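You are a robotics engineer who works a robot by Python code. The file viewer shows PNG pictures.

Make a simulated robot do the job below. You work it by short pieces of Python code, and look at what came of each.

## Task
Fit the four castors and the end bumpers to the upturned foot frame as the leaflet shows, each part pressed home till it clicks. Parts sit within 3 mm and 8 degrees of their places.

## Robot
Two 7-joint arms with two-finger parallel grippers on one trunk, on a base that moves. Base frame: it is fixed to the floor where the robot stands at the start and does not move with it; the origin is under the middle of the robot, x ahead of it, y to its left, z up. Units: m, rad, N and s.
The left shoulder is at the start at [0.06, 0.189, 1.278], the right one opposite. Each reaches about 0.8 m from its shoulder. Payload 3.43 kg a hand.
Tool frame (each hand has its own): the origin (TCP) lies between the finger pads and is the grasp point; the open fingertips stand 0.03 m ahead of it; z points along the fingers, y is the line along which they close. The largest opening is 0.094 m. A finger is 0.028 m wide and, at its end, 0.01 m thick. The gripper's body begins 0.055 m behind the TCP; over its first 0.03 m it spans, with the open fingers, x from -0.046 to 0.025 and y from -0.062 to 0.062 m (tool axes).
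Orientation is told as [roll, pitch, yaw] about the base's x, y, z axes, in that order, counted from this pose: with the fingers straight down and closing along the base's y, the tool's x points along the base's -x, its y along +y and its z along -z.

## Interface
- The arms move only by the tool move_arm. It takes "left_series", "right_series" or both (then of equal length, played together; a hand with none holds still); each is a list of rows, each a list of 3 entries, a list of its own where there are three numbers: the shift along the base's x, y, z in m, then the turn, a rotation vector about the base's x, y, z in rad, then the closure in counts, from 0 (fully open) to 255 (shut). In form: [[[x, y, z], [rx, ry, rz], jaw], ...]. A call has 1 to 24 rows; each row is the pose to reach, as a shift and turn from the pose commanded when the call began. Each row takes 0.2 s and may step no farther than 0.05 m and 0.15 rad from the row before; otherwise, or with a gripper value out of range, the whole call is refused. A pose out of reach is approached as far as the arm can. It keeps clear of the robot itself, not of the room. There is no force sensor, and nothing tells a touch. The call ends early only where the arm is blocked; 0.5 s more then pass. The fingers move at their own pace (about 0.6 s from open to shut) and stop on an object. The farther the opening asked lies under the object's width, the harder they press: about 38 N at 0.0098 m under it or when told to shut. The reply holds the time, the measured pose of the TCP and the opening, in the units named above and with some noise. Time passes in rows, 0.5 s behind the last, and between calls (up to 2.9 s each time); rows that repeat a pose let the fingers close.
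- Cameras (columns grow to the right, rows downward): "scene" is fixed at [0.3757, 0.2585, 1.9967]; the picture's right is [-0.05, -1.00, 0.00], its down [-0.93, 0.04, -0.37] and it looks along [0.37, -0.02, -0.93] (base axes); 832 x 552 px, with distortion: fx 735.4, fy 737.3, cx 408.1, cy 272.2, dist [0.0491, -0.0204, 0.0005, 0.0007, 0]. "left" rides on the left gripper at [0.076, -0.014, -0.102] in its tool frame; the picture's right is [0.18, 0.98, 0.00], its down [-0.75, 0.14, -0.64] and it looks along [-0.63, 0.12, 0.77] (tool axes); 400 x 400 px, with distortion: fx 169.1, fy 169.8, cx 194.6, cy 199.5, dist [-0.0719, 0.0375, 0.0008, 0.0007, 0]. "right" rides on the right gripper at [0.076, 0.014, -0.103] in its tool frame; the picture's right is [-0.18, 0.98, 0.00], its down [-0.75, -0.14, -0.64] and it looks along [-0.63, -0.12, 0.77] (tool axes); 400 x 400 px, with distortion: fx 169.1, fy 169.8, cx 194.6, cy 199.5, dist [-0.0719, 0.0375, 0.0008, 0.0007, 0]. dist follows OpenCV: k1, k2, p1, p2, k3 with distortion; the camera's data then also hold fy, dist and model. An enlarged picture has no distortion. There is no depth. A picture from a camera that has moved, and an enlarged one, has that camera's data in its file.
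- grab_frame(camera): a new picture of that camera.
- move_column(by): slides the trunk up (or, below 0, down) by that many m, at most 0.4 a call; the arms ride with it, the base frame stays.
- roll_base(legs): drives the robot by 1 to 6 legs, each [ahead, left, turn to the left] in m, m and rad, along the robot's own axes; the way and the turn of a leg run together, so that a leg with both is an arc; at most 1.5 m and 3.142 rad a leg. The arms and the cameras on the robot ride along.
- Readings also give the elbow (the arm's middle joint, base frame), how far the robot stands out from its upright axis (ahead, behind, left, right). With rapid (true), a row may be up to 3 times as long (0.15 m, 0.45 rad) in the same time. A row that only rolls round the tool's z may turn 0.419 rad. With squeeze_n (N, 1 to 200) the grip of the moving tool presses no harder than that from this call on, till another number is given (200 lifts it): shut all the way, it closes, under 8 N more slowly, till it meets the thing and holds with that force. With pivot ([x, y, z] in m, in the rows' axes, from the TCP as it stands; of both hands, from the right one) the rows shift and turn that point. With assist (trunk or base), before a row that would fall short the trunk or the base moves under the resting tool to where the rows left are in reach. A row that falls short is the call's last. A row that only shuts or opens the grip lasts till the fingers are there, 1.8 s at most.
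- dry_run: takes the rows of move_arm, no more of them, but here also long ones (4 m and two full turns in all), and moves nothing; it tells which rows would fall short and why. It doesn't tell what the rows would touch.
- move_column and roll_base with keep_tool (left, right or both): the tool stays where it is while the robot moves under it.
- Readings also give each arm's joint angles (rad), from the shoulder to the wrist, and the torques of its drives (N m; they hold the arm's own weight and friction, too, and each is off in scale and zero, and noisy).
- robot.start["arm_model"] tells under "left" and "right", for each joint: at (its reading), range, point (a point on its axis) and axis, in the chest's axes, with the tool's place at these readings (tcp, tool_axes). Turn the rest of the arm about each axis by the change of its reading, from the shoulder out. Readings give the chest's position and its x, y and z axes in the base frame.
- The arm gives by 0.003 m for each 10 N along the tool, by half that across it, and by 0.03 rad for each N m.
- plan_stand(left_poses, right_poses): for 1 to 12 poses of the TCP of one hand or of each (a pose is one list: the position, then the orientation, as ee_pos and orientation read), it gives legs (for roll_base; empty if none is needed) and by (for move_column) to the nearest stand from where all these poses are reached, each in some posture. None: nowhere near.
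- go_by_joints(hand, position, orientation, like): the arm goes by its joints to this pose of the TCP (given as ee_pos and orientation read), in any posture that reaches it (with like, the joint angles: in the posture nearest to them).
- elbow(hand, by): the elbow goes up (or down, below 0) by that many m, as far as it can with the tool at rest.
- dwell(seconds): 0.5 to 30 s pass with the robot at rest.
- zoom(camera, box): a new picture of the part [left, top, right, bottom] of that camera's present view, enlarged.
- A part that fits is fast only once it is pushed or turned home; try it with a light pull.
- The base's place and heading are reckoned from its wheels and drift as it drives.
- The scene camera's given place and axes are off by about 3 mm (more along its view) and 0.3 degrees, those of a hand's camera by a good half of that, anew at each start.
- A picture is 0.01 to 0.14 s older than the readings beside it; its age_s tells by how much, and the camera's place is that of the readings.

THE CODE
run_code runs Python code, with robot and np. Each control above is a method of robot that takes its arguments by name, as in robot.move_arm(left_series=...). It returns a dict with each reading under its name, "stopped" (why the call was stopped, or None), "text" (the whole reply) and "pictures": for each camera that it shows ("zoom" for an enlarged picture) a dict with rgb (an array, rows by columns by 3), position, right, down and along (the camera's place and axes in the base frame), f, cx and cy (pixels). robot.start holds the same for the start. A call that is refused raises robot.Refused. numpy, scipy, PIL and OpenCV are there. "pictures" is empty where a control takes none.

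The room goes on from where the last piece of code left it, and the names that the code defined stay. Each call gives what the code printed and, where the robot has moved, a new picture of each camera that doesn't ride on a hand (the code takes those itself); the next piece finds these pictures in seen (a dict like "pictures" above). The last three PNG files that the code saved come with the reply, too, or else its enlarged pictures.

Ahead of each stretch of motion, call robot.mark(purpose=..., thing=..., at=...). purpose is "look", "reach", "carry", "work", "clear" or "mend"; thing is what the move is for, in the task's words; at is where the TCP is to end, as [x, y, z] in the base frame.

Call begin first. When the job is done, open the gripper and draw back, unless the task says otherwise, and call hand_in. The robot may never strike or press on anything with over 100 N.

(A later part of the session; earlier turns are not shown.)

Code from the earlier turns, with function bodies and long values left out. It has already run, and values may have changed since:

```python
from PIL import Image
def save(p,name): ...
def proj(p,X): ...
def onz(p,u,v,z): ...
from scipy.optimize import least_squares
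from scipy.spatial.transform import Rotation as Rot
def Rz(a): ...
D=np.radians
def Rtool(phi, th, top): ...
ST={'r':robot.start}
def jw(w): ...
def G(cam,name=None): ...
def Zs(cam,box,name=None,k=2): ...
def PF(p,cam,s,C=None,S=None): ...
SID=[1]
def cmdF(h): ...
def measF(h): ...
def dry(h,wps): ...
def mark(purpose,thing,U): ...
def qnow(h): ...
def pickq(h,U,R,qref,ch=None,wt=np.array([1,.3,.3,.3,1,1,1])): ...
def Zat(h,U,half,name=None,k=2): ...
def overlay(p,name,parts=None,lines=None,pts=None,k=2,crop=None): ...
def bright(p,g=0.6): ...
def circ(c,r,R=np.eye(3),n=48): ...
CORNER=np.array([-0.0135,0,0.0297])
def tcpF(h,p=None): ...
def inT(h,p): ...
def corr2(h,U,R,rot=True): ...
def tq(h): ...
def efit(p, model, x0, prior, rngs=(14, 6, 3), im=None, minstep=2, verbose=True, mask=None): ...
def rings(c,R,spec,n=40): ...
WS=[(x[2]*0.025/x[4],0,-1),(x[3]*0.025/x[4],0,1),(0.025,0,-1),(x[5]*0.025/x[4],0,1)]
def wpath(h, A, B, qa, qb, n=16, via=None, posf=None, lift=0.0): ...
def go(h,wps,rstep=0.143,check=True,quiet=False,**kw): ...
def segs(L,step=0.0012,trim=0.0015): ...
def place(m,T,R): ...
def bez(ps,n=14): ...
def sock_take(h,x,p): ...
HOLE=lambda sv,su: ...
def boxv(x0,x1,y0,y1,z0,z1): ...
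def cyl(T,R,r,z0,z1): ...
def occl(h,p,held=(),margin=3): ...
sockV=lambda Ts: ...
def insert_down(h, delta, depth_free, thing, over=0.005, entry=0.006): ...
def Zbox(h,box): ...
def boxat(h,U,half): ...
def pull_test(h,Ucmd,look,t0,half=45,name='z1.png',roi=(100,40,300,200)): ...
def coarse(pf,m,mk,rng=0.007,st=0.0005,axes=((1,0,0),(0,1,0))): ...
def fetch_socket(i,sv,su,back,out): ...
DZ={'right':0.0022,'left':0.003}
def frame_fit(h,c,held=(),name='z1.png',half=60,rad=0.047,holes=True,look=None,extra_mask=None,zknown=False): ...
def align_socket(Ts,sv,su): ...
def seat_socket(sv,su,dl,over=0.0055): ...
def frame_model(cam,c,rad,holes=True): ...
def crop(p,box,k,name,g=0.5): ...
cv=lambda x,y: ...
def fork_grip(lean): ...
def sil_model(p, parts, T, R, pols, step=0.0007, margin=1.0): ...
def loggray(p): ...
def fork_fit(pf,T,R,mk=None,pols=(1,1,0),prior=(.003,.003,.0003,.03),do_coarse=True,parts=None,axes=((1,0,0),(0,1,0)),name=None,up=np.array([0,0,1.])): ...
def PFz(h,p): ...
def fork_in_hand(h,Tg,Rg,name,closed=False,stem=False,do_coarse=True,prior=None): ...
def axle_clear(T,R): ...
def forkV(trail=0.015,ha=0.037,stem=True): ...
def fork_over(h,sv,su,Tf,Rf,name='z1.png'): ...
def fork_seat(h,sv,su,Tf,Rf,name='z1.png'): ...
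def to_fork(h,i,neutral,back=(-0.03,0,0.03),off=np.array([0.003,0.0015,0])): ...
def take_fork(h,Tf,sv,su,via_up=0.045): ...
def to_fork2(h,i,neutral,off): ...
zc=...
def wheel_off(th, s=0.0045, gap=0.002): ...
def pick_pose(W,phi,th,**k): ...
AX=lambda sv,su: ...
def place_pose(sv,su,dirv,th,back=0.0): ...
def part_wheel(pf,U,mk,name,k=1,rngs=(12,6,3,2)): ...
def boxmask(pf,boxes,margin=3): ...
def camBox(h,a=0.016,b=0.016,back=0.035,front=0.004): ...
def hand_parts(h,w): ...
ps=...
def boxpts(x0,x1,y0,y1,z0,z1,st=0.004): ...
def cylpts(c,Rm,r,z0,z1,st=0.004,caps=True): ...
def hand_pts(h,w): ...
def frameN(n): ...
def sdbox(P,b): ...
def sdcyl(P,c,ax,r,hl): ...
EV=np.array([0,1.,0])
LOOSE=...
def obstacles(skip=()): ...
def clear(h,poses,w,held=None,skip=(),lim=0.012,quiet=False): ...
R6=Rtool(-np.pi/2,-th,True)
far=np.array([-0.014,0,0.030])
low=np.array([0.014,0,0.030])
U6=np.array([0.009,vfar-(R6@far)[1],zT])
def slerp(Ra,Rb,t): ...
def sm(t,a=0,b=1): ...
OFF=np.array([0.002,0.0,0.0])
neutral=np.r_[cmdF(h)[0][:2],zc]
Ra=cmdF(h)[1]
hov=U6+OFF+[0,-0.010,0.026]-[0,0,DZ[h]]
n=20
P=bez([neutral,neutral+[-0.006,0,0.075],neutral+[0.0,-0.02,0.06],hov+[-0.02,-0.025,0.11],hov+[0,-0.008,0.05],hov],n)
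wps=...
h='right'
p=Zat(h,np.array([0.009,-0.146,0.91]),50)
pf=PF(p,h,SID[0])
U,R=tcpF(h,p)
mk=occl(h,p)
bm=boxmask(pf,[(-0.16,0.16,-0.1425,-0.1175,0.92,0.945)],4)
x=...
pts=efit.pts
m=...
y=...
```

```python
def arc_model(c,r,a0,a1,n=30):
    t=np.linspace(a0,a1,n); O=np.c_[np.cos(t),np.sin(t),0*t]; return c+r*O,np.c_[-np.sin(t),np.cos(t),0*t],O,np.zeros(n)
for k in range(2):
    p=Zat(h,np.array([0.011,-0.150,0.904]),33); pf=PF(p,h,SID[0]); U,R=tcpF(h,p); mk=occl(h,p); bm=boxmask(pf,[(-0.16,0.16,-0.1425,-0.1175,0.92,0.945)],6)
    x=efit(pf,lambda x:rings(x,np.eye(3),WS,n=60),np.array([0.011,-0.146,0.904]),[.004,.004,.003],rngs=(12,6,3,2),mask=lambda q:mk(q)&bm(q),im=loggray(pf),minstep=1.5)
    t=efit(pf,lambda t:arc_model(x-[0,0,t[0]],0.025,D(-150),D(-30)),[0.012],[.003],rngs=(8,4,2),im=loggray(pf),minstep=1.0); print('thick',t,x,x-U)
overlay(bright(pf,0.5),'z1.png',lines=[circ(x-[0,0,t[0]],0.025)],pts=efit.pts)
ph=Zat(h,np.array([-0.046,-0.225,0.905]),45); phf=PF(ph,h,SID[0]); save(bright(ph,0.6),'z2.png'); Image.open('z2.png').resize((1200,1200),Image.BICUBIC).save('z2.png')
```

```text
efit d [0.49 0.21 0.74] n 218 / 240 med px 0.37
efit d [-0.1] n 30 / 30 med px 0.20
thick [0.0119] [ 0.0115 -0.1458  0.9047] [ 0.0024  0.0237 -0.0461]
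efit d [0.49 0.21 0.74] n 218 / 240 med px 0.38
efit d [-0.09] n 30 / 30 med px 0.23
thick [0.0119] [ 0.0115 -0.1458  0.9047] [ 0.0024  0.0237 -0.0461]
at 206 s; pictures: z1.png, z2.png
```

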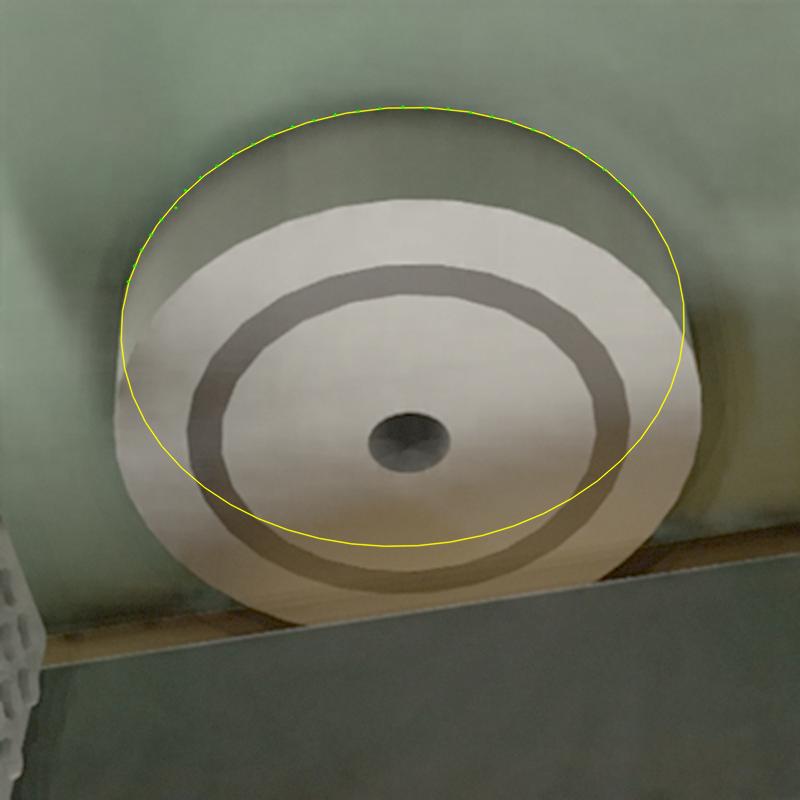

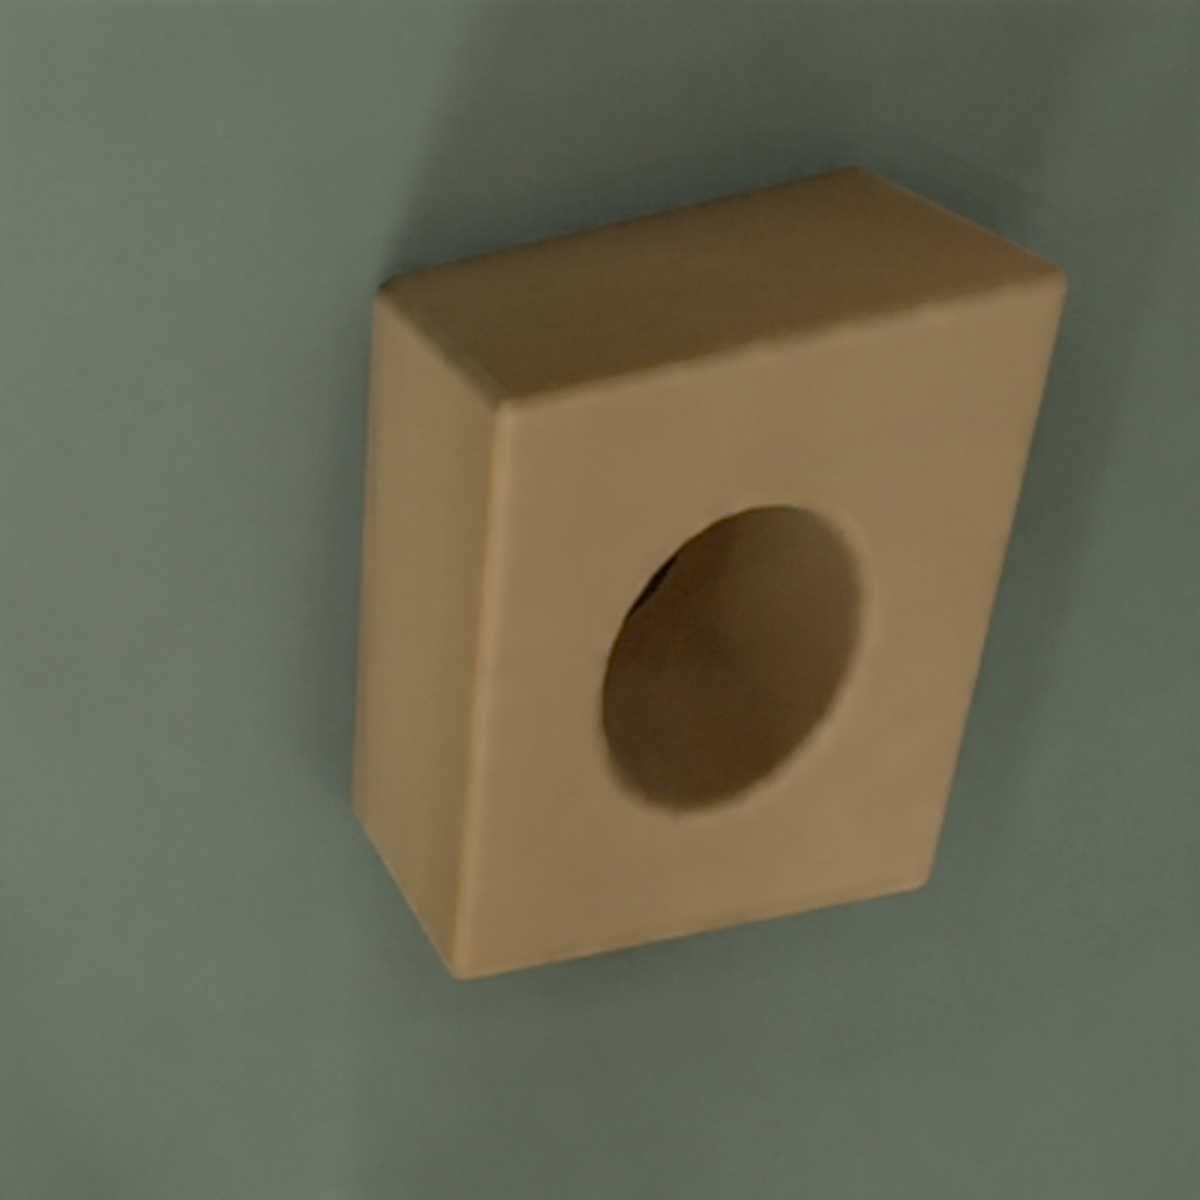

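```python
top=np.array([(500,405),(1066,272),(928,886),(460,980)])/3-1/3; bot=np.array([(376,289),(860,166),(353,809)])/3-1/3
def f(x):
    T=[onz(phf,q,0.913) for q in top]; B=[np.r_[T[i][:2],x[0]] for i in(0,1,3)]
    return (proj(phf,np.array(B))-bot).ravel()
s=least_squares(f,[0.891],x_scale=1e-3); print('mat z if holder top 0.913:',s.x,s.fun.round(1),[np.round(onz(phf,q,0.913),4) for q in top])
# wheel top by two cameras
ps=Zat('scene',np.array([0.009,-0.146,0.904]),25); psf=PF(ps,'scene',None); save(bright(ps,0.6),'z1.png')
for k in (7,4,2):
    W=np.r_[LOOSE[k],0.904]; pw=Zat('scene',W,25); pwf=PF(pw,'scene',None)
    for z in (0.9025,0.904):
        try:
            xx=efit(pwf,lambda x:rings(np.r_[x[:2],z],np.eye(3),[(r*x[2]/0.025,a,b) for r,a,b in WS]),np.r_[W[:2],0.025],[.003,.003,.002],rngs=(8,4,2),verbose=False); print(k,z,xx)
        except Exception as e: print(e)
```

```text
Traceback (most recent call last):
  File "code140", line 6, in <module>
    s=least_squares(f,[0.891],x_scale=1e-3); print('mat z if holder top 0.913:',s.x,s.fun.round(1),[np.round(onz(phf,q,0.913),4) for q in top])
  File "code140", line 4, in f
    T=[onz(phf,q,0.913) for q in top]; B=[np.r_[T[i][:2],x[0]] for i in(0,1,3)]
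       ~~~^^^^^^^^^^^^^
TypeError: onz() missing 1 required positional argument: 'z'
at 206 s; pictures: none, as the robot has not moved
```

```python
def f(x):
    T=[onz(phf,*q,0.913) for q in top]; B=[np.r_[T[i][:2],x[0]] for i in(0,1,3)]
    return (proj(phf,np.array(B))-bot).ravel()
s=least_squares(f,[0.891],x_scale=1e-3); print('mat z if holder top 0.913:',s.x,s.fun.round(1),[np.round(onz(phf,*q,0.913),4) for q in top])
ps=Zat('scene',np.array([0.009,-0.146,0.904]),25); psf=PF(ps,'scene',None); save(bright(ps,0.6),'z1.png')
for k in (8,4,2,3):
    W=np.r_[LOOSE[k],0.904]; pw=Zat('scene',W,25); pwf=PF(pw,'scene',None)
    for z in (0.904,):
        xx=efit(pwf,lambda x:rings(np.r_[x[:2],z],np.eye(3),[(r*x[2]/0.025,a,b) for r,a,b in WS]),np.r_[W[:2],0.025],[.003,.003,.002],rngs=(8,4,2),verbose=False); print(k,z,np.round(xx,5))
```

```text
mat z if holder top 0.913: [0.889] [-0.1 -1.5 -0.3  0.4  1.8  0.1] [array([-0.0384, -0.235 ,  0.913 ]), array([-0.0617, -0.235 ,  0.913 ]), array([-0.0618, -0.2116,  0.913 ]), array([-0.0386, -0.2117,  0.913 ])]
8 0.904 [ 0.1593 -0.3691  0.0279]
4 0.904 [0.1152 0.0463 0.025 ]
2 0.904 [-0.0049  0.2638  0.025 ]
3 0.904 [-0.1006  0.3487  0.025 ]
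at 206 s; pictures: z1.png
```

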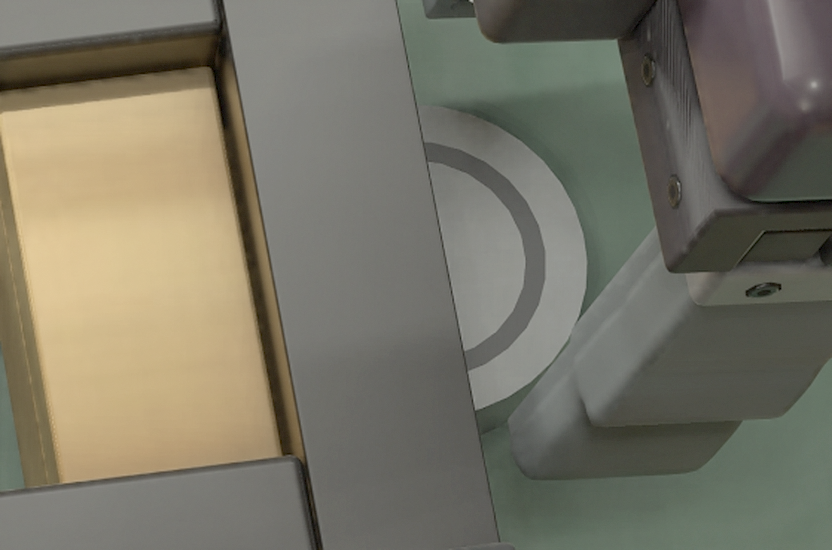

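```python
h='right'
def wheel_off(th,s=0.0045,gap=0.0018):
    n=np.array([-np.sin(th),0,np.cos(th)]); hh=np.array([np.cos(th),0,np.sin(th)])
    return CORNER+hh*s-n*(0.006-gap),n
def pick_pose(W,phi,th,**k):
    R=Rtool(phi,th,True); c,n=wheel_off(th,**k); z=W[2]-0.006 if len(W)>2 else 0.8985; return np.array([W[0],W[1],z])-R@c,R
def place_pose(sv,su,dirv,th,back=0.0):
    R=Rtool(dirv*np.pi/2,np.pi/2-th,False); c,n=wheel_off(th); return AX(sv,su)-np.array([0,dirv*(0.0115+back),0])-R@c,R
C=corr2(h,U,R,rot=True)
th=D(12); zT=x[2]-0.012+0.0013-(R6@low)[2]; vfar=-0.1422-0.002+(x[2]+0.016-(zT+(R6@far)[2]))*np.tan(th); Ug=np.array([x[0],vfar-(R6@far)[1],zT]); print(Ug,Ug+R6@far)
W6n=np.array([0.016,-0.205,x[2]]); Us=Ug+(W6n-x); TH=D(28)
U2,R2=pick_pose(W6n,D(-90),TH); print(U2)
mark('reach','wheel',C(Ug,R6)[0])
go(h,[C(Ug+[0,-0.003,0.008],R6,jw(0.060),0.012),C(Ug,R6,jw(0.058),0.006),(None,None,jw(0.044))])
p=Zat(h,x,50); save(bright(p,0.6),'z1.png')
```

```text
offset cmd-true mm [ 1.9 -0.1 -2.2] mrad [-8. -7. -2.]
[ 0.0115 -0.1597  0.9263] [ 0.0115 -0.1398  0.8999]
[ 0.016  -0.1985  0.9271]
right at [ 0.0113 -0.1629  0.932 ] err [-2.  -3.1  8. ] mrad [ 0.  4. -2.] w 0.0435 q [ 0.21  0.65  0.87  1.29  0.51  0.42 -2.24] tq [-2.14, -6.54, -2.87, -1.22, 0.3, -0.06, -0.06] elb [-0.11 -0.18  1.38]
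at 207 s; pictures: scene, z1.png
```

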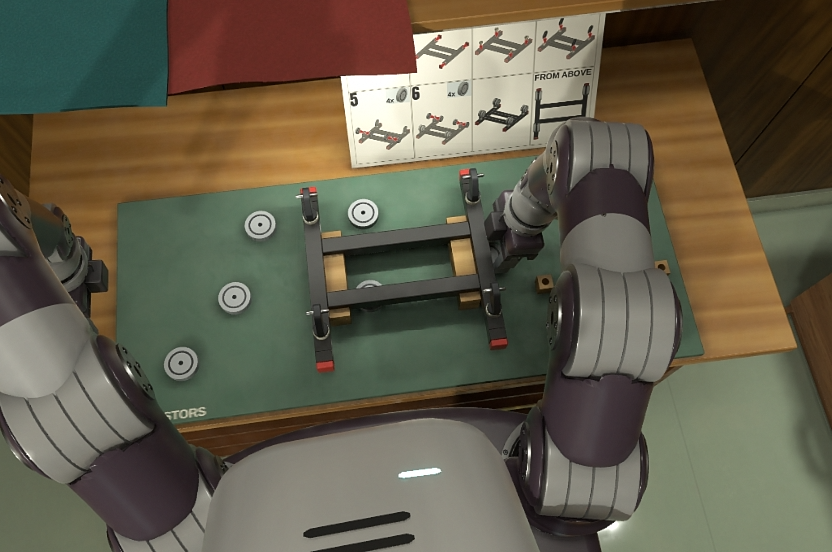

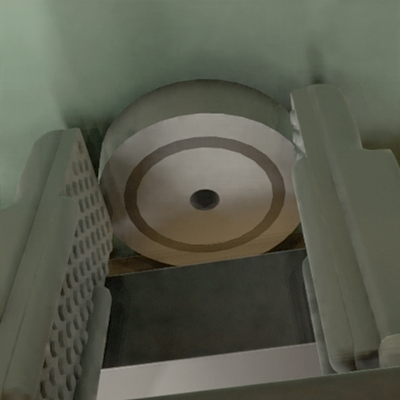

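```python
h='right'
def wheel_see(h,W,name='z1.png',half=45,zp=0.002,extra=None,rngs=(14,7,3,2),Rw=np.eye(3)):
    W=np.array(W,float); p=Zat(h,W,half); pf=PF(p,h,SID[0]); U,R=tcpF(h,p); mk=occl(h,p)
    bm=boxmask(pf,[(-0.16,0.16,-0.1425,-0.1175,0.92,0.945),(-0.16,0.16,0.1425,0.1175,0.92,0.945),(-0.0575,-0.031,-0.12,0.12,0.92,0.945),(0.0575,0.031,-0.12,0.12,0.92,0.945)],4) if extra else (lambda q:np.ones(len(q),bool))
    m=lambda q:mk(q)&bm(q)
    W=W+coarse(pf,rings(W,np.eye(3),WS,n=40),m,rng=0.014,st=0.001)
    x=efit(pf,lambda x:rings(x,np.eye(3),WS,n=60),W,[.004,.004,zp],rngs=rngs[1:],mask=m,im=loggray(pf),minstep=1.5)
    if name: overlay(bright(pf,0.55),name,lines=[circ(x,r) for r,_,_ in WS],pts=efit.pts)
    print('wheel',x,'tcp',U); return x,U,R
x1,U1,R1=wheel_see(h,x,None,extra=True)
Um=measF(h)[0]; Uc,Rc=cmdF(h)
a=np.array([Uc[0],Um[1],Um[2]-0.0021-0.002])
mark('mend','wheel',a+[0.001,-0.014,0])
go(h,[(a,None,None,0.01),(a+[0.001,-0.014,0],None,None,0.007)])
x2,U2_,R2_=wheel_see(h,x1+[0,-0.007,0],extra=True); print('wheel moved',x2-x1,'hand moved',U2_-U1)
```

```text
efit d [ 0.   -0.41  0.13] n 202 / 240 med px 0.35
wheel [ 0.0105 -0.1462  0.9049] tcp [ 0.0106 -0.1625  0.9335]
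right at [ 0.0139 -0.1768  0.9293] err [-0.5  0.1  1.4] mrad [ 4.  5. -5.] w 0.0435 q [ 0.25  0.65  0.87  1.28  0.5   0.43 -2.27] tq [1.02, -12.61, -6.82, -3.09, -0.06, -0.3, -0.1] elb [-0.11 -0.19  1.38]
efit d [ 0.32 -1.16  0.99] n 212 / 240 med px 0.47
wheel [ 0.0118 -0.1484  0.9059] tcp [ 0.0121 -0.177   0.9323]
wheel moved [ 0.0013 -0.0022  0.001 ] hand moved [ 0.0014 -0.0145 -0.0012]
at 208 s; pictures: scene, z1.png
```

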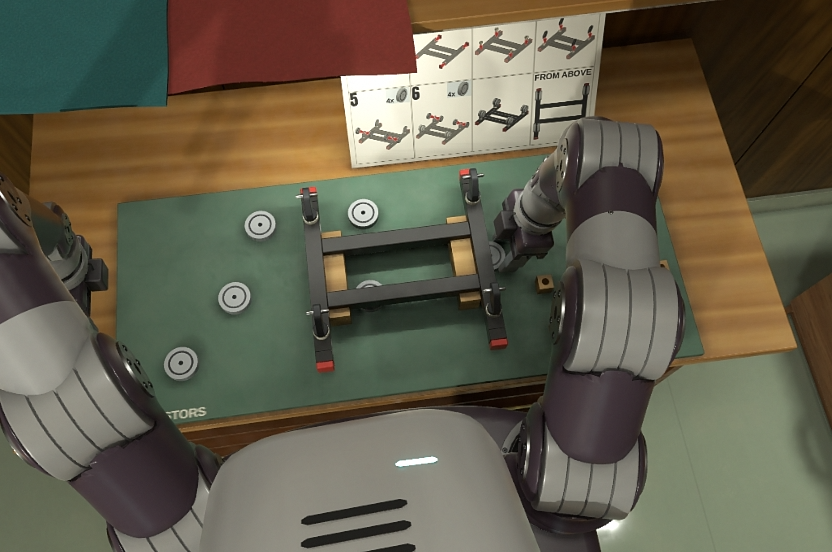

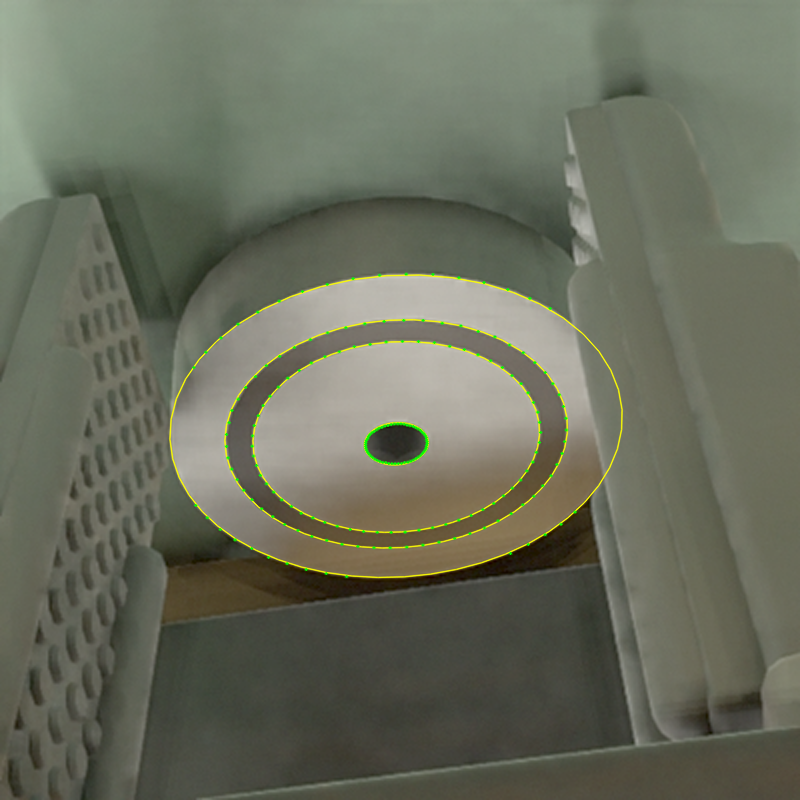

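```python
h='right'
Uc,Rc=cmdF(h); g6=np.array([0.014,-0.161,0.9238])
mark('mend','wheel',g6)
go(h,[(None,None,jw(0.058)),(g6,None,jw(0.058),0.009)])
x3,U3,R3=wheel_see(h,x2,extra=True); print('rel',x3-U3,'wanted',x-Ug)
```

```text
right at [ 0.0136 -0.1616  0.9255] err [-0.4 -0.6  1.7] mrad [ 4.  6. -4.] w 0.0576 q [ 0.21  0.65  0.88  1.28  0.52  0.41 -2.26] tq [0.8, -13.41, -7.02, -2.62, 0.07, 0.19, -0.07] elb [-0.11 -0.18  1.37]
efit d [ 0.39  1.31 -1.53] n 233 / 240 med px 0.38
wheel [ 0.0112 -0.148   0.9043] tcp [ 0.0121 -0.161   0.9264]
rel [-0.0009  0.013  -0.0221] wanted [ 0.      0.0139 -0.0216]
at 209 s; pictures: scene, z1.png
```

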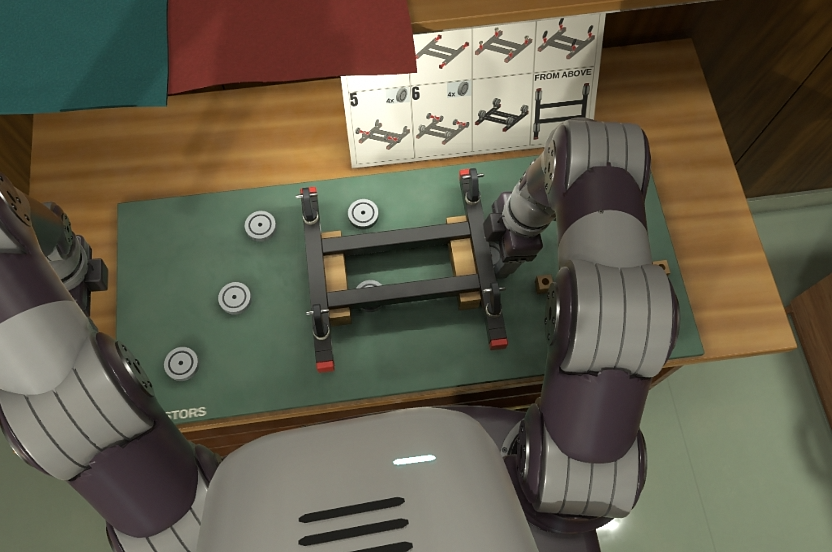

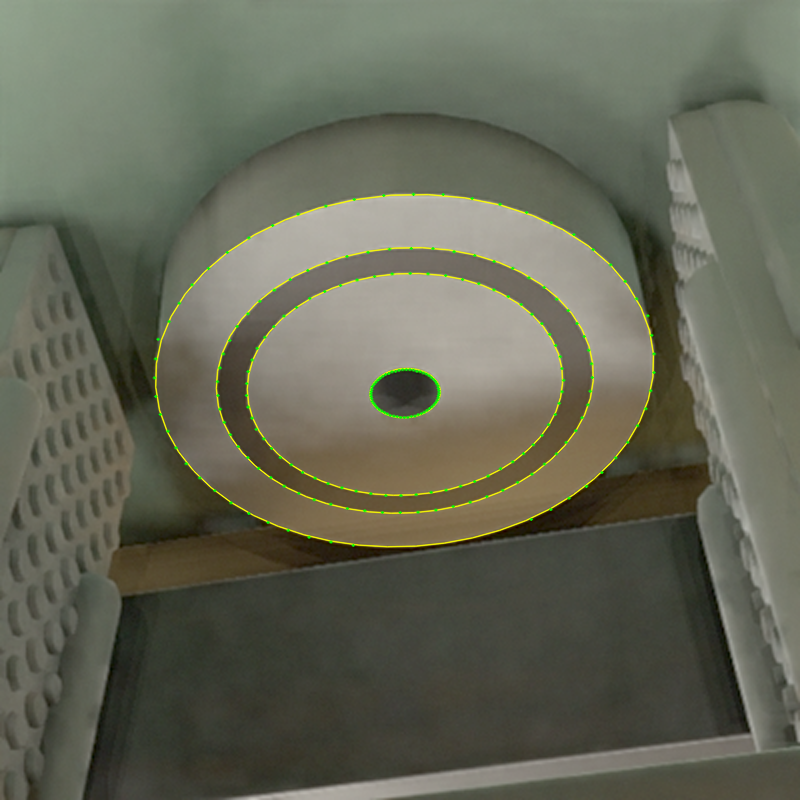

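```python
h='right'
C=corr2(h,U3,R3,rot=True); rel=x3-U3
W6n=np.array([0.015,-0.205,x3[2]]); Us=W6n-rel+[0,0,0.0003]
mark('work','wheel',C(Us,R6)[0])
go(h,[(None,None,jw(0.044)),C(Us,R6,None,0.02)])
w=ST['r'][h+'_gripper_width']
if w>0.046:
    U2,R2=pick_pose(W6n,D(-90),TH)
    mark('reach','wheel',C(U2,R2)[0])
    go(h,[(None,None,jw(0.058)),C(U2,R2,None,0.02)])
    x4,U4,R4=wheel_see(h,W6n); Uw,_=pick_pose(x4,D(-90),TH); print('to go',Uw-U4,'rot',np.round(Rot.from_matrix(R2@R4.T).as_rotvec()*1000))
```

```text
offset cmd-true mm [ 1.9 -0.  -2.6] mrad [-4. -7.  7.]
right at [ 0.0169 -0.2186  0.926 ] err [-0.9 -0.6  1.9] mrad [ 0.  1. -6.] w 0.0485 q [ 0.35  0.71  0.84  1.22  0.44  0.48 -2.32] tq [0.44, -13.45, -7.48, -3.0, 0.11, 0.19, -0.06] elb [-0.11 -0.21  1.37]
right at [ 0.0165 -0.1978  0.9251] err [-0.4  0.7  1. ] mrad [ 0. -1. -5.] w 0.0576 q [-0.06  0.61  1.1   1.06 -0.96  0.61 -0.63] tq [0.28, -12.68, -7.34, -2.71, -0.21, 0.51, -0.01] elb [-0.12 -0.11  1.35]
efit d [ 0.34 -0.43 -0.04] n 236 / 240 med px 0.43
wheel [ 0.0173 -0.2034  0.9043] tcp [ 0.0164 -0.1973  0.9261]
to go [0.0009 0.0004 0.0006] rot [3. 6. 0.]
at 213 s; pictures: scene, z1.png
```

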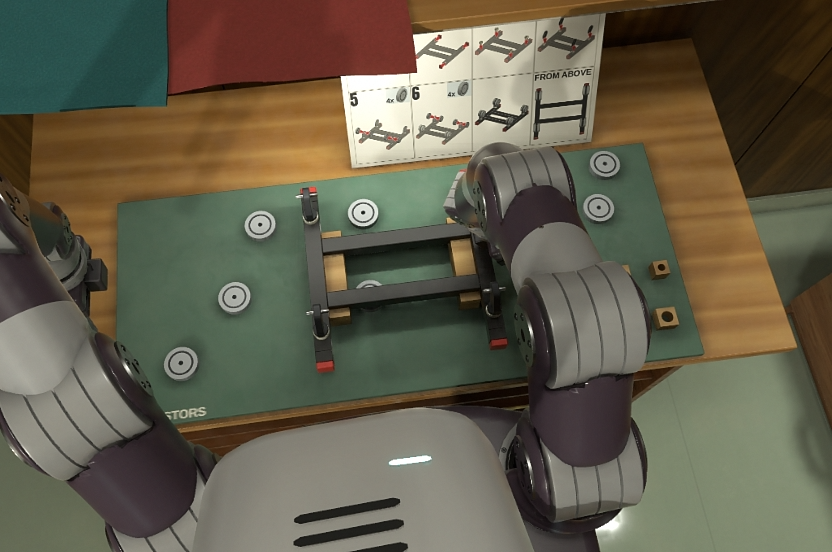

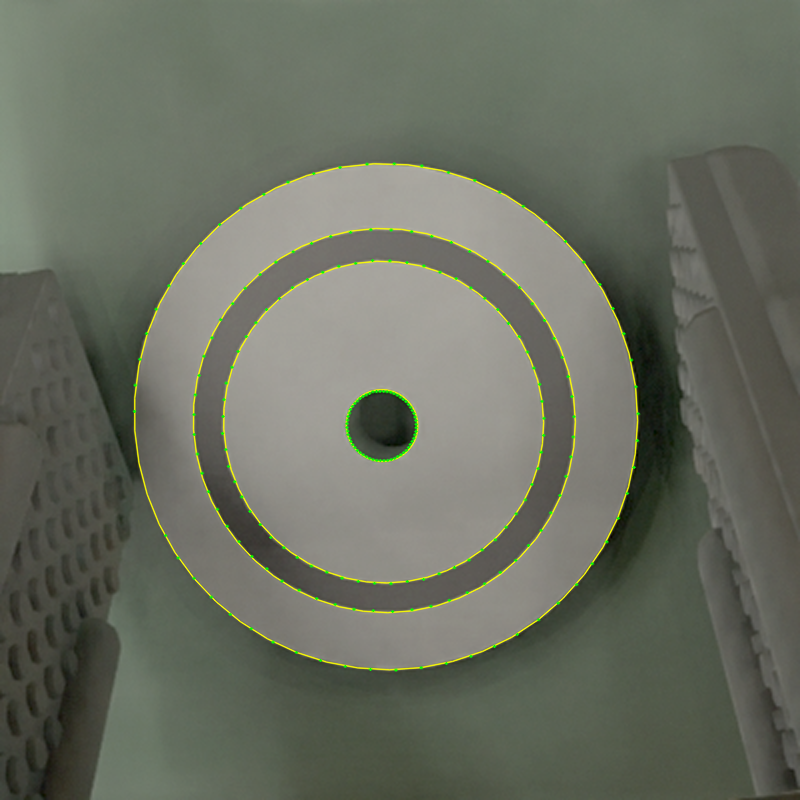

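```python
h='right'
def bezf(ps):
    ps=np.array(ps,float)
    def f(t):
        q=ps.copy()
        while len(q)>1: q=q[:-1]*(1-t)+q[1:]*t
        return q[0]
    return f
def wrist_path(h,A,B,qa,qb,ctrl,a=0.12,b=0.92,n=24,via=None):
    # wrist rests till t=a and from t=b on; TCP on a Bezier curve
    pos=bezf([A[0]]+list(ctrl)+[B[0]]); ts=np.linspace(0,1,n+1)[1:]
    A2=(pos(a),A[1]); B2=(pos(b),B[1]); qa2=pickq(h,*A2,qa,wt=np.array([1,1,1,1,1,1,1.])); qb2=pickq(h,*B2,qb,wt=np.array([1,1,1,1,1,1,1.]))
    m=int(round(n*(b-a))); mid=wpath(h,A2,B2,qa2,qb2,n=m,via=via,posf=lambda t:pos(a+(b-a)*t))
    pre=[(pos(t),A[1]) for t in np.linspace(0,a,4)[1:]] if a>0 else []; post=[(pos(t),B[1]) for t in np.linspace(b,1,4)[1:]] if b<1 else []
    print('  q',np.round(qa2,2),'->',np.round(qb2,2))
    return pre+mid+post
cw=R4.T@(x4-[0,0,0.006]-U4); nw=R4.T@np.array([0,0,-1.]); print(cw,nw,wheel_off(TH)); cw[1]=0
def seat_pose(sv,su,dirv,cw,nw,back=0.0,ax=None):
    R=Rtool(dirv*np.pi/2,np.pi/2-TH,False); e=np.array([0,dirv,0.]); k=np.cross(R@nw,e); R=Rot.from_rotvec(k).as_matrix()@R
    return (AX(sv,su) if ax is None else ax)-e*(0.0115+back)-R@cw,R
A=(U4,R4); B=seat_pose(-1,-1,1,cw,nw,0.020); B=(B[0]+[0.002,0,0],B[1]); print(B[0])
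qb=pickq(h,*B,np.array([0.68,0.98,0.38,1.7,-2.29,-1.11,0.08]))
pp=wrist_path(h,A,B,qnow(h),qb,[A[0]+[0,-0.005,0.07],A[0]+[-0.03,-0.04,0.11],B[0]+[0,-0.04,0.01]])
LOOSE.pop(6,None)
clear(h,pp,0.049,held=(cw,nw),lim=0.02); print([np.round(Rot.from_matrix(b[1]@a[1].T).magnitude(),2) for a,b in zip(pp,pp[1:])])
dry(h,[(a,b) for a,b in pp[:24]])
```

```text
[-0.0077 -0.0007  0.0274] [-0.4719  0.0062  0.8816] (array([-0.0076,  0.    ,  0.0281]), array([-0.4695,  0.    ,  0.8829]))
[-0.0782 -0.1893  0.9962]
  q [-0.06  0.51  1.1   1.14 -0.92  0.63 -0.69] -> [ 0.74  0.96  0.47  1.52 -2.36 -1.21  0.15]
  clear: body-fork-11 5.0@0, body-sock-11 7.2@0, wheel-axle-1-1 7.5@24, wheel-mat 11.7@0, body-fork-1-1 12.5@3, fing-mat 13.2@0, wheel-sock-1-1 15.8@24, fing-hold1 18.3@0, body-rail-1 18.4@0, wheel-fork-1-1 19.5@24
[np.float64(0.0), np.float64(0.0), np.float64(0.07), np.float64(0.07), np.float64(0.07), np.float64(0.08), np.float64(0.08), np.float64(0.08), np.float64(0.09), np.float64(0.09), np.float64(0.09), np.float64(0.09), np.float64(0.1), np.float64(0.1), np.float64(0.1), np.float64(0.1), np.float64(0.1), np.float64(0.1), np.float64(0.11), np.float64(0.11), np.float64(0.12), np.float64(0.0), np.float64(0.0), np.float64(0.0)]
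right dry: every row is in reach
at 213 s; pictures: scene
```

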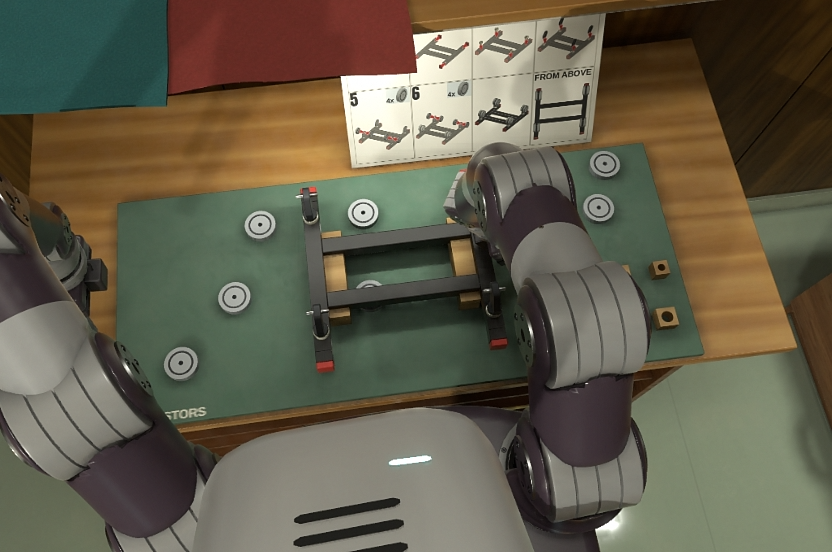

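```python
h='right'
def to_cmd(h,pp,A,jaw=None,step=0.04):
    Uc,Rc=cmdF(h); d0=Uc-A[0]; r0=Rot.from_matrix(Rc@A[1].T).as_rotvec(); d1=np.array([0,0,-DZ[h]]); n=len(pp); o=[]
    for i,(U,R) in enumerate(pp):
        t=(i+1)/n; j=jaw(t) if callable(jaw) else jaw
        o.append((U+d0*(1-t)+d1*t,Rot.from_rotvec(r0*(1-t)).as_matrix()@R,j,step(t) if callable(step) else step))
    return o
wps=to_cmd(h,pp,A,255,lambda t:0.025 if t<0.1 or t>0.9 else 0.04)
mark('reach','wheel',cmdF(h)[0])
go(h,[(None,None,255)]); w=ST['r'][h+'_gripper_width']
assert w>0.046
mark('carry','wheel',wps[-1][0])
go(h,wps)
G(h,'z1.png'); p=Zat(h,AX(-1,-1)+[0,0,-0.015],55,'z2.png'); ps=Zat('scene',AX(-1,-1)+[0,-0.02,0],35); save(bright(ps,0.6),'z3.png')
```

```text
right at [ 0.0161 -0.1972  0.9258] err [-0.8  1.3  1.7] mrad [-2.  2. -5.] w 0.0482 q [-0.06  0.62  1.1   1.06 -0.96  0.62 -0.64] tq [0.45, -12.92, -7.26, -2.81, -0.27, 0.5, 0.0] elb [-0.12 -0.11  1.35]
right at [-0.0787 -0.1887  0.9951] err [-0.6  0.6  1.2] mrad [-0.  3. -6.] w 0.0482 q [ 0.73  1.2   0.01  1.84 -2.32 -1.14  0.08] tq [0.89, -14.38, -5.47, -0.44, 0.07, -0.96, -0.04] elb [-0.13 -0.33  1.36]
at 217 s; pictures: scene, z1.png, z2.png, z3.png
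```

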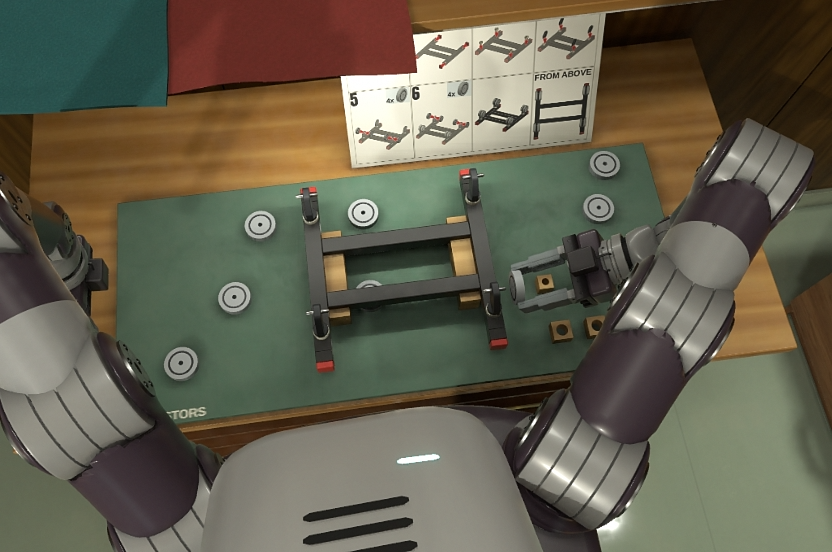

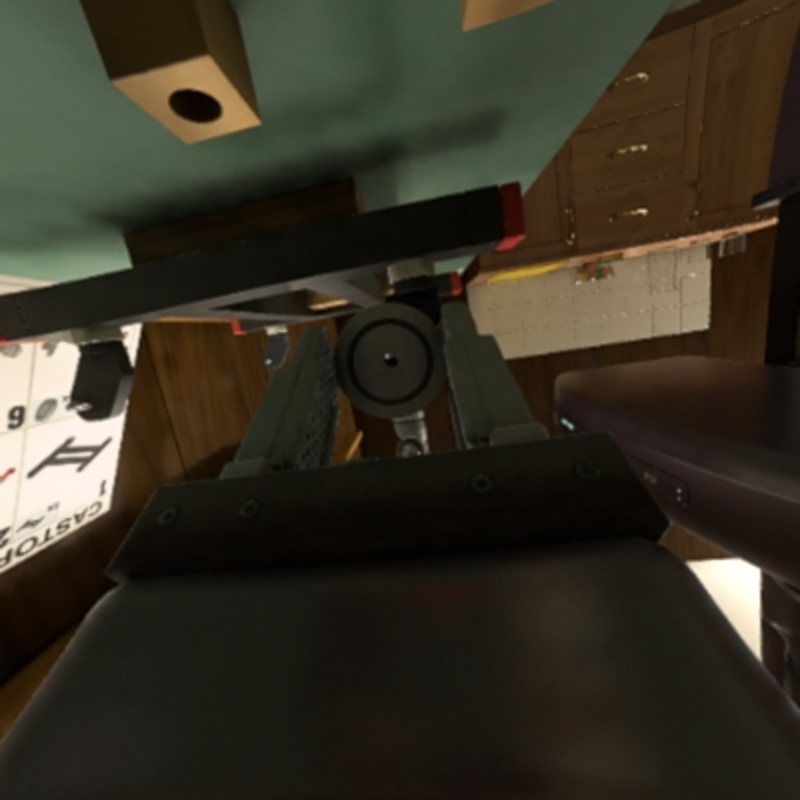

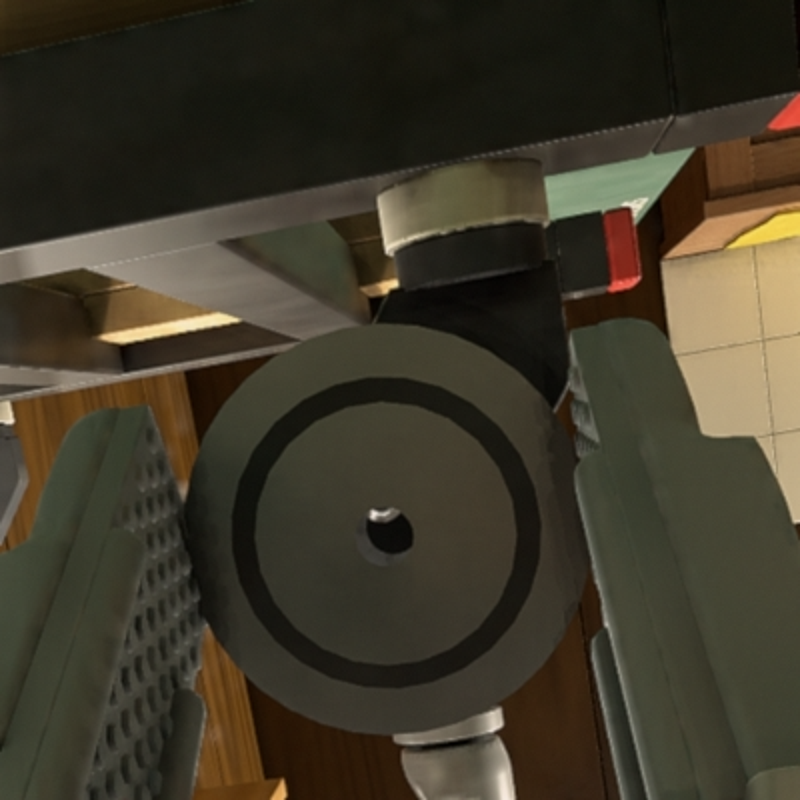

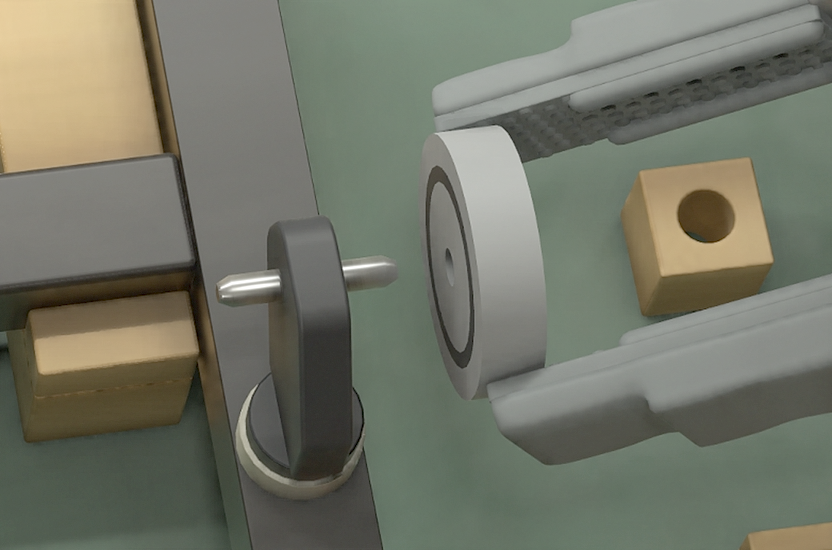

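```python
h='right'
def wheel_in_hand(h,cw,nw,name=None):
    g=G(h); c=proj(inT(h,g),cw-nw*0.006); p=Zs(h,[c[0]-34,c[1]-34,c[0]+34,c[1]+34]); pt=inT(h,p); Rw=frameN(-nw); mk=occl(h,p,margin=2)
    spec=[(r,z,0 if r>0.02 or r<0.005 else pol) for r,z,pol in WS[:3]]
    f=lambda x:rings(cw-nw*0.006+x[:3],Rot.from_rotvec([0,x[3],0]).as_matrix()@Rw,spec,n=60)
    x=efit(pt,f,np.zeros(4),[.002,.002,.002,.01],rngs=(10,5,3,2),mask=mk,im=loggray(pt),minstep=1.0)
    n2=Rot.from_rotvec([0,x[3],0]).as_matrix()@nw; c2=cw-nw*0.006+x[:3]+n2*0.006
    if name: overlay(bright(pt,0.5),name,lines=[circ(c2-n2*0.006,r,frameN(n2)) for r,_,_ in WS],pts=efit.pts)
    return c2,n2
def side_model(cam,sv,su,dirv):
    o=HOLE(sv,su); vn=o[1]-dirv*0.0125; L=[]
    a,b=(o[0]-0.04,o[0]+0.05)
    a=max(a,-0.138); b=min(b,0.138)
    inner=(sv==dirv)
    if inner: a,b=((a,-0.075) if su<0 else (0.075,b))
    for (u0,u1) in ((a,o[0]-0.012),(o[0]+0.012,b)):
        if u1-u0>0.005: L.append(((u0,vn,0.9448),(u1,vn,0.9448),(0,0,1),0))
    m=[segs(L,0.001,0.0005)] if L else []
    az=np.arctan2(*(cam-o)[1::-1]); half=np.arccos(0.012/np.linalg.norm((cam-o)[:2]))
    t=np.linspace(az-1.0,az+1.0,24); Tn=np.c_[-np.sin(t),np.cos(t),0*t]; O=np.c_[np.cos(t),np.sin(t),0*t]
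    m.append((o+0.0119*O+[0,0,0.008],Tn,np.tile([0,0,1.],(24,1)),-np.ones(24)))
    m.append((o+0.0119*O,Tn,np.tile([0,0,-1.],(24,1)),-np.ones(24)))
    for s in(-1,1):
        e=np.array([np.cos(az+s*half),np.sin(az+s*half),0]); m.append(segs([(o+0.012*e+[0,0,0.0005],o+0.012*e+[0,0,0.0075],e,0)],0.0004,0.0005))
    return tuple(np.concatenate([q[i] for q in m]) for i in range(4))
def side_fit(h,sv,su,dirv,cw,nw,name='z1.png',x0=np.array([0.002,0,0])):
    p=Zat(h,HOLE(sv,su)+[0.008,0,0.028],42); pf=PF(p,h,SID[0]); U,R=tcpF(h,p)
    held=[cyl(cw,frameN(nw),0.025,-0.006,0.006)]; mk=occl(h,p,held); m=side_model(pf['position'],sv,su,dirv)
    x=x0+coarse(pf,place(m,x0,np.eye(3)),mk,rng=0.005,axes=((1,0,0),(0,0,1)))
    x=efit(pf,lambda x:place(m,x,np.eye(3)),x,[.003,.0003,.003],rngs=(5,3,2),mask=mk,im=loggray(pf),minstep=1.5)
    ax=AX(sv,su)+x; Wc=U+R@cw; n=R@nw; Rw=frameN(n)
    overlay(bright(pf,0.55),name,[V+HOLE(sv,su)+[0,0,0.008]+x for V in forkV(stem=False)],lines=[circ(Wc-n*0.006,0.00355,Rw),circ(Wc+n*0.006,0.00355,Rw),circ(Wc-n*0.006,0.025,Rw)],pts=efit.pts,k=3)
    print('frame shift',np.round(x*1000,1),'axle-wheel',np.round((ax-Wc)*1000,1),'wheel axis',np.round(n,3))
    return ax-Wc,n,pf,x
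cw,nw=wheel_in_hand(h,cw,nw,'z2.png'); print(cw,nw)
d,n,pf,xs=side_fit(h,-1,-1,1,cw,nw)
g=G(h); c=proj(inT(h,g),cw-nw*0.006); ph=Zs(h,[c[0]-12,c[1]-12,c[0]+12,c[1]+12]); phf=PF(ph,h,SID[0]); U,R=tcpF(h,ph); Wc=U+R@cw; n=R@nw; ax=Wc+d
overlay(bright(phf,0.5),'z3.png',lines=[circ(Wc-n*0.006,0.00355,frameN(n)),circ(Wc+n*0.006,0.00355,frameN(n)),circ(ax-EV*0.017,0.0018,frameN(EV)),circ(ax-EV*0.0143,0.003,frameN(EV))])
```

```text
efit d [ 0.15  0.09 -0.14 -3.36] n 162 / 180 med px 0.45
[-0.0076  0.0001  0.0273] [-0.4749  0.0062  0.88  ]
efit d [-0.08 -1.    0.68] n 125 / 146 med px 0.24
frame shift [ 1.4 -1.  -0.3] axle-wheel [ 0.3 31.  -0.5] wheel axis [0.004 1.    0.007]
at 217 s; pictures: z2.png, z1.png, z3.png
```

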